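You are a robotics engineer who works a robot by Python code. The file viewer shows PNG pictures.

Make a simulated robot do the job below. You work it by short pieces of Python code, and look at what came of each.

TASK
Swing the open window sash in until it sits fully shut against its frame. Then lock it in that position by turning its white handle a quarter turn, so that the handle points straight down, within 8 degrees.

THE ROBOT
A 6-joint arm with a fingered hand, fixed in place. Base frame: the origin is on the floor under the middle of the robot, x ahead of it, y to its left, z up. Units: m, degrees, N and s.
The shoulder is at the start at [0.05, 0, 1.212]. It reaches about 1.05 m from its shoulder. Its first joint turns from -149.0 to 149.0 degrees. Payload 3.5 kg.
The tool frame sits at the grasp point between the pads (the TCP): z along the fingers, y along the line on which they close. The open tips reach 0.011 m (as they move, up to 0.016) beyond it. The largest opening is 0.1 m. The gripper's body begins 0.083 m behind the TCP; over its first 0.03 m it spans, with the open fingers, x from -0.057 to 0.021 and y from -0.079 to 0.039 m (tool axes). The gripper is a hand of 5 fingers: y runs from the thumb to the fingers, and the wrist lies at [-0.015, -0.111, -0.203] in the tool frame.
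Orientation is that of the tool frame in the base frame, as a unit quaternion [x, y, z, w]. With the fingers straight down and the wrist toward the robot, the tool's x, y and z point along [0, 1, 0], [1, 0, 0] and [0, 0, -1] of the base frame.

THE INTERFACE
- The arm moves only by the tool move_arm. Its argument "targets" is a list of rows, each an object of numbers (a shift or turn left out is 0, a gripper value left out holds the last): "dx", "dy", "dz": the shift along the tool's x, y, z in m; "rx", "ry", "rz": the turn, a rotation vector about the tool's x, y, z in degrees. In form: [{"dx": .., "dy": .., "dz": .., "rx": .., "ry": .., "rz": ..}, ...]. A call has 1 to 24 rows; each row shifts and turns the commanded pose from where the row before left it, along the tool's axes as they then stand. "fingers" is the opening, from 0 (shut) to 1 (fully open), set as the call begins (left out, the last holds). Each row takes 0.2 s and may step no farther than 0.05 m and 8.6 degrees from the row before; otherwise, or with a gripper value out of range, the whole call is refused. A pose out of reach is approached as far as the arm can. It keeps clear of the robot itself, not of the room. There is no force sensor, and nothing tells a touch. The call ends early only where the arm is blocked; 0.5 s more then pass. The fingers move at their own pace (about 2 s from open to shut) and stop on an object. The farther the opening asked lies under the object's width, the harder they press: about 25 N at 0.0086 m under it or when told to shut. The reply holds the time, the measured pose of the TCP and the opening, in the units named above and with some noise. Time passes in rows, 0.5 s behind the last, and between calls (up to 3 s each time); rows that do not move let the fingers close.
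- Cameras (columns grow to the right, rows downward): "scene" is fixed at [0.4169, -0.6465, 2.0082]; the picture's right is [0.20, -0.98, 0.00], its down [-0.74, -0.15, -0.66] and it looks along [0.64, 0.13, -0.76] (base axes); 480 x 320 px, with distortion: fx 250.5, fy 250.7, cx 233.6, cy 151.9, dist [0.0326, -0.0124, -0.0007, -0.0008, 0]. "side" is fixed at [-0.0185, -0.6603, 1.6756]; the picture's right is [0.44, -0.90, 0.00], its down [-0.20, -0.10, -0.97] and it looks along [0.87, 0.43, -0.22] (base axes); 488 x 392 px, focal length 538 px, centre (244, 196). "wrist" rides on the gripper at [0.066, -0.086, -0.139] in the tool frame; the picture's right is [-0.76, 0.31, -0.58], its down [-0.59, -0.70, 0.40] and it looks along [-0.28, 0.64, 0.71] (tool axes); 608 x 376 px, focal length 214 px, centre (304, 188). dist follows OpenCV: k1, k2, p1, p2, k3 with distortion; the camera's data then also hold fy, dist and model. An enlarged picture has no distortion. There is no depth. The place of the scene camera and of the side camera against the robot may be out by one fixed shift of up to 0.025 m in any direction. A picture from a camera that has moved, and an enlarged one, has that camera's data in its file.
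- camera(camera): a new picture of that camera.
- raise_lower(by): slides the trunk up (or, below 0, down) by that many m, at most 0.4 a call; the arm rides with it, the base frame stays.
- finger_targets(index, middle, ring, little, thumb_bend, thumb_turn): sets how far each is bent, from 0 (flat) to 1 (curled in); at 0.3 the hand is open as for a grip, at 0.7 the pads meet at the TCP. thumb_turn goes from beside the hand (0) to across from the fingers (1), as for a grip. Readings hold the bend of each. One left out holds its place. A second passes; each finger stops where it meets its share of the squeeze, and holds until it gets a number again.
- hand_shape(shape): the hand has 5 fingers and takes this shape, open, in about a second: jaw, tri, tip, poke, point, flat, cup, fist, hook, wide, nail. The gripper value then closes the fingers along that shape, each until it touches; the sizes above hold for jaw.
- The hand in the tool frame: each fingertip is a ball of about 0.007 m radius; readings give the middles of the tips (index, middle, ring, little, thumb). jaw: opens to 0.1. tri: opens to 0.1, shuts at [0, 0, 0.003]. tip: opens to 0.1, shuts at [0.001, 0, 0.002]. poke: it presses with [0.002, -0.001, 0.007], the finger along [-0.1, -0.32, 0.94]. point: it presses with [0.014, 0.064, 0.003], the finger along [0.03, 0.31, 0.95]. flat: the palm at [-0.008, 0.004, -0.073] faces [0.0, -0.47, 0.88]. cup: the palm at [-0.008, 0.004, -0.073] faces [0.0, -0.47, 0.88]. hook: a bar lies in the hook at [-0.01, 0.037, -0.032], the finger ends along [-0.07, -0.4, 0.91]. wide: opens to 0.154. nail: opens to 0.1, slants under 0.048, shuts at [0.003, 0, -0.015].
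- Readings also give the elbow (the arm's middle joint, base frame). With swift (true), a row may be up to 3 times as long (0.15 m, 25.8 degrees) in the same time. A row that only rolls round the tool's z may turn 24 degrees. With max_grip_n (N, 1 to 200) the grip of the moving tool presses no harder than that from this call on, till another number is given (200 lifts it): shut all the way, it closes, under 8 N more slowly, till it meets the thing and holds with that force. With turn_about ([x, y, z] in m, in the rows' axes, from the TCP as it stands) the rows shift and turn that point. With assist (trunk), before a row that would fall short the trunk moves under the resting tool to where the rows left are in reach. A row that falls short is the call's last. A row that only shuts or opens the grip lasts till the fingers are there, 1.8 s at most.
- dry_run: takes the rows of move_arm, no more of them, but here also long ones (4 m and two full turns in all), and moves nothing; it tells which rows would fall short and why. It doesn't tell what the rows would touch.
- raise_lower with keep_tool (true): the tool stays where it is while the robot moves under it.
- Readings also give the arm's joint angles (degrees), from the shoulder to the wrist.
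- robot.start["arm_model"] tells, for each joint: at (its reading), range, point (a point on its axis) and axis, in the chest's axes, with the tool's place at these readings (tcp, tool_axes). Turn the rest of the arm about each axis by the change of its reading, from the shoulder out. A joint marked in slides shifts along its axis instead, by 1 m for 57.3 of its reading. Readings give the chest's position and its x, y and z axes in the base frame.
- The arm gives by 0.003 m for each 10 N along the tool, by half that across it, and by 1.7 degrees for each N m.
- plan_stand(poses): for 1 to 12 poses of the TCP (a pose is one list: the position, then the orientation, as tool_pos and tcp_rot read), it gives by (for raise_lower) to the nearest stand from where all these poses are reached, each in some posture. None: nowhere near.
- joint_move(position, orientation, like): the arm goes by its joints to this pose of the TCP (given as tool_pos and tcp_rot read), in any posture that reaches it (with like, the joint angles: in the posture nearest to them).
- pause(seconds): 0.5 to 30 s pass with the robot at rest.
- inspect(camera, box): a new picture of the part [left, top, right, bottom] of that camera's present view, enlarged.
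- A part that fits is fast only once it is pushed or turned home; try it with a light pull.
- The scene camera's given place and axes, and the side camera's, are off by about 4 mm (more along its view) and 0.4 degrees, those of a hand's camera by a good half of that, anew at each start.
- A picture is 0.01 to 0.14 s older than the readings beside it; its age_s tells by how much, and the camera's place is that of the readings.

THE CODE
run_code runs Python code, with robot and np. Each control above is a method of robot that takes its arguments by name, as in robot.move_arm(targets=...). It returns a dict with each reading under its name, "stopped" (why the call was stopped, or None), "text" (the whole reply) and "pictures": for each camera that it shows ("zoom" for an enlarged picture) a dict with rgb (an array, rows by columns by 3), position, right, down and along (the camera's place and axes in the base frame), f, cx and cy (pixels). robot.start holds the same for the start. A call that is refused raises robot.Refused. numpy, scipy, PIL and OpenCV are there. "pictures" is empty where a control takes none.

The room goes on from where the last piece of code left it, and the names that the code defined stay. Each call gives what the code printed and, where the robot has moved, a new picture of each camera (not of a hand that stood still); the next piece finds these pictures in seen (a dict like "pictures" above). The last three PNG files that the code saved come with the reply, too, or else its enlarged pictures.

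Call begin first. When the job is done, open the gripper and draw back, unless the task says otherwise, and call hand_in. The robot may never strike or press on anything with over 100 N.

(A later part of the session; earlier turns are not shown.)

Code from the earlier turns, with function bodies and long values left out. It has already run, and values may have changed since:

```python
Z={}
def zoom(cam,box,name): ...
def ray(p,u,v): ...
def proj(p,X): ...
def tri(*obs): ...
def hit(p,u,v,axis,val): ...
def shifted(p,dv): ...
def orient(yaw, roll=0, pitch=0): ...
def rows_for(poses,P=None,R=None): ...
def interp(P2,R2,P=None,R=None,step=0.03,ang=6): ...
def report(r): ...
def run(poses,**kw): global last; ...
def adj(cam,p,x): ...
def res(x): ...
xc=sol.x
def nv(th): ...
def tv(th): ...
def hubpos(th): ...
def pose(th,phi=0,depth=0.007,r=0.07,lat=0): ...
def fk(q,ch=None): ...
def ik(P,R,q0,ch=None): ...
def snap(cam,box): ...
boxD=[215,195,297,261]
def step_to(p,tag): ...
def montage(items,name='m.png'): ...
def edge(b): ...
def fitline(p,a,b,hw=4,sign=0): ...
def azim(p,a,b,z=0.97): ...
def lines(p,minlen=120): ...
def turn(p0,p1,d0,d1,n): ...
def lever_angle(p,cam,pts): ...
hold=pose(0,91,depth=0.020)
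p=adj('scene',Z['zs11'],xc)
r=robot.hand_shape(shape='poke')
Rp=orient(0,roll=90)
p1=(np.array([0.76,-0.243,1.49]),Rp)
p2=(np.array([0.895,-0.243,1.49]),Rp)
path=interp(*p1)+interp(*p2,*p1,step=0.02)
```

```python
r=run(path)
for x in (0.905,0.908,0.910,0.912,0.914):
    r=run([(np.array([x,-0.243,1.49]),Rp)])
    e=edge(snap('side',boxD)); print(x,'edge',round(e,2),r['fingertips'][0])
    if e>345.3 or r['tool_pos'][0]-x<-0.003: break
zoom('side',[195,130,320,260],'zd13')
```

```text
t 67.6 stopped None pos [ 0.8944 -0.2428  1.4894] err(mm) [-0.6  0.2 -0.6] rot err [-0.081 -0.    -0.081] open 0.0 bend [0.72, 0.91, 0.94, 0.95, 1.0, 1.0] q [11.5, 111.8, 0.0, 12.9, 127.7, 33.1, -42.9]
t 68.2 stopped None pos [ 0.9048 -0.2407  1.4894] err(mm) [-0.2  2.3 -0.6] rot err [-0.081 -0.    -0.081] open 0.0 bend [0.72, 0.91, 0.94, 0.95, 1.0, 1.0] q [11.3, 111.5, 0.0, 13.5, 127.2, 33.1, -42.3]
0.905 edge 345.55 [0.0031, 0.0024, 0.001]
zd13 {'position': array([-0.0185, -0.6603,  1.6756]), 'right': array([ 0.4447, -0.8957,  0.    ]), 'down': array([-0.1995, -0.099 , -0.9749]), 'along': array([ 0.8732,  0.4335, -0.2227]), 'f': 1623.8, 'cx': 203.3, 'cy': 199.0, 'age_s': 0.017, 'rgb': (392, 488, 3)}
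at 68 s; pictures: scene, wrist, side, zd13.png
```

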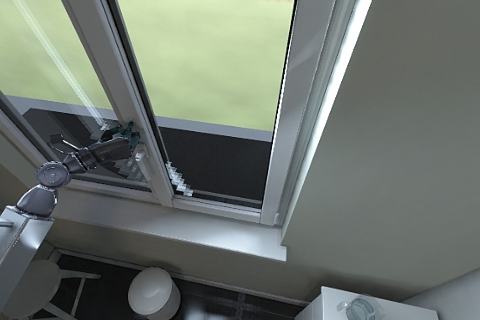

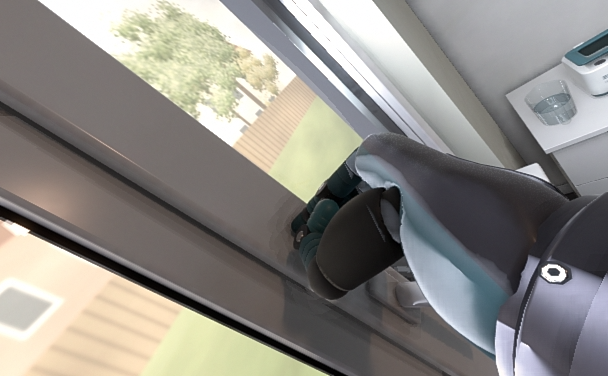

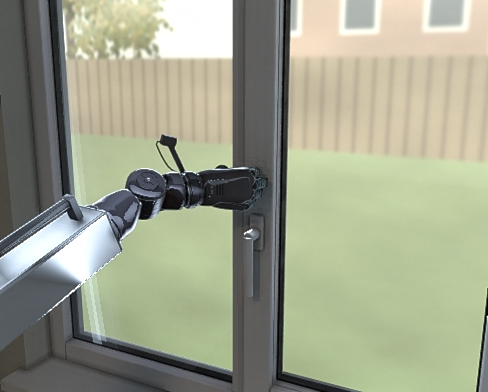

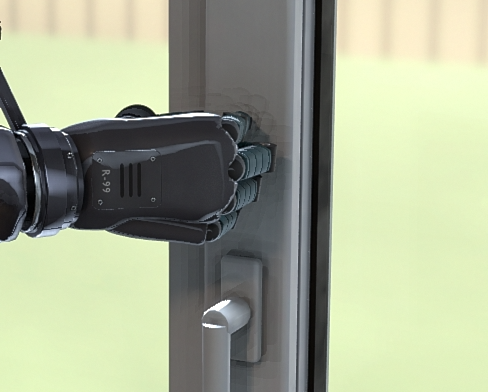

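```python
r=run(interp([0.87,-0.243,1.49],Rp,step=0.01))
r=run(interp([0.72,-0.243,1.49],Rp,step=0.03))
r=robot.hand_shape(shape='jaw'); print(r['opening'],r['tool_pos'])
robot.pause(seconds=5)
print('edge',edge(snap('side',boxD)))
zoom('scene',[165,165,295,252],'zs14'); p=adj('scene',Z['zs14'],xc)
for a,b in lines(p):
    a2,b2,sd_,n_=fitline(p,a,b,2); print(np.round(a),np.round(b),round(azim(p,a2,b2)[0],2),round(sd_,2))
zoom('side',[195,205,320,305],'zd14')
```

```text
t 69.5 stopped None pos [ 0.8706 -0.2415  1.4903] err(mm) [0.6 1.5 0.3] rot err [-0.081 -0.    -0.081] open 0.0 bend [0.72, 0.91, 0.94, 0.95, 1.0, 1.0] q [12.0, 112.6, 0.0, 11.7, 129.3, 33.2, -44.5]
t 71.5 stopped None pos [ 0.7182 -0.2401  1.4886] err(mm) [-1.8  2.9 -1.4] rot err [-0.081 -0.    -0.081] open 0.0 bend [0.72, 0.91, 0.94, 0.95, 1.0, 1.0] q [15.5, 118.4, 0.0, 4.1, 140.3, 35.1, -56.0]
0.0946 [0.7183, -0.2401, 1.4885]
edge 345.41119991112447
zs14 {'position': array([ 0.4169, -0.6465,  2.0082]), 'right': array([ 0.2045, -0.9789,  0.    ]), 'down': array([-0.7394, -0.1544, -0.6553]), 'along': array([ 0.6415,  0.134 , -0.7553]), 'f': 926.1, 'cx': 253.0, 'cy': -48.5, 'age_s': 0.017, 'rgb': (320, 480, 3)}
[92. 87.] [356. 132.] 0.44 0.09
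[104.  99.] [353. 143.] 0.43 0.08
[ 35. 107.] [354. 163.] 0.45 0.08
[ 33. 118.] [353. 175.] 0.44 0.09
[ 33. 120.] [350. 178.] 0.62 0.95
[221. 137.] [351. 160.] 0.44 0.08
[ 68. 140.] [347. 189.] 0.53 0.42
[128. 147.] [316. 180.] 0.69 0.12
[ 36. 156.] [346. 213.] 0.43 0.09
[ -0. 263.] [297. 322.] 0.37 0.07
[  1. 271.] [239. 319.] 0.47 0.09
zd14 {'position': array([-0.0185, -0.6603,  1.6756]), 'right': array([ 0.4447, -0.8957,  0.    ]), 'down': array([-0.1995, -0.099 , -0.9749]), 'along': array([ 0.8732,  0.4335, -0.2227]), 'f': 2102.3, 'cx': 191.3, 'cy': -34.3, 'age_s': 0.028, 'rgb': (392, 488, 3)}
at 77 s; pictures: scene, wrist, side, zs14.png, zd14.png
```

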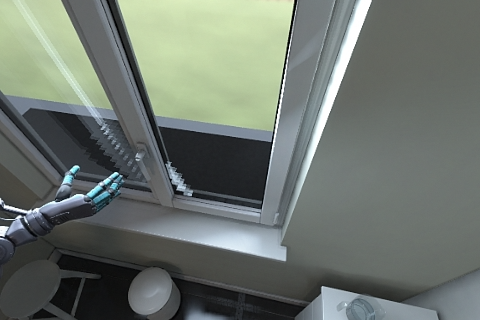

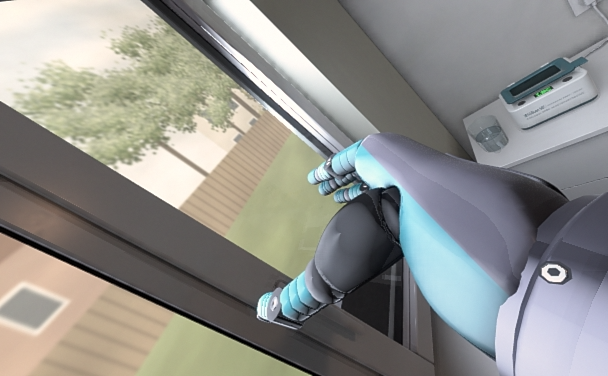

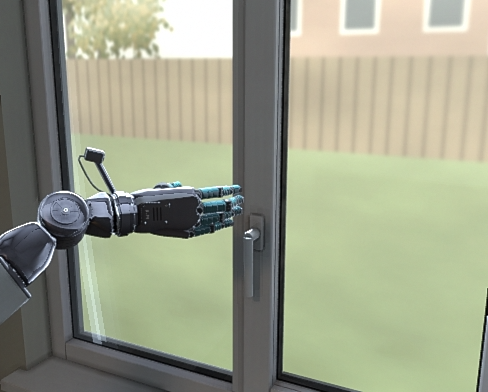

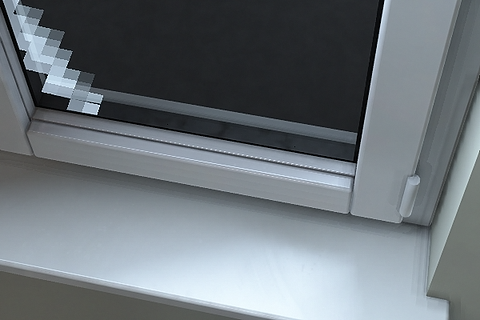

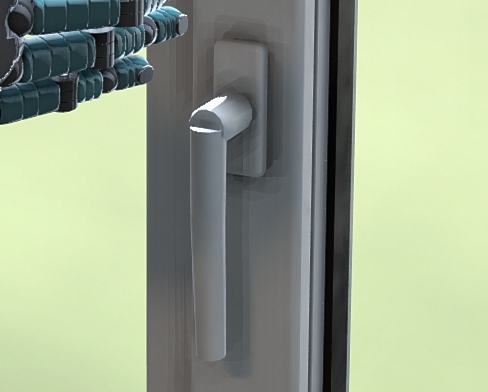

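Request:
hand_in()

```text
Handed in.
```

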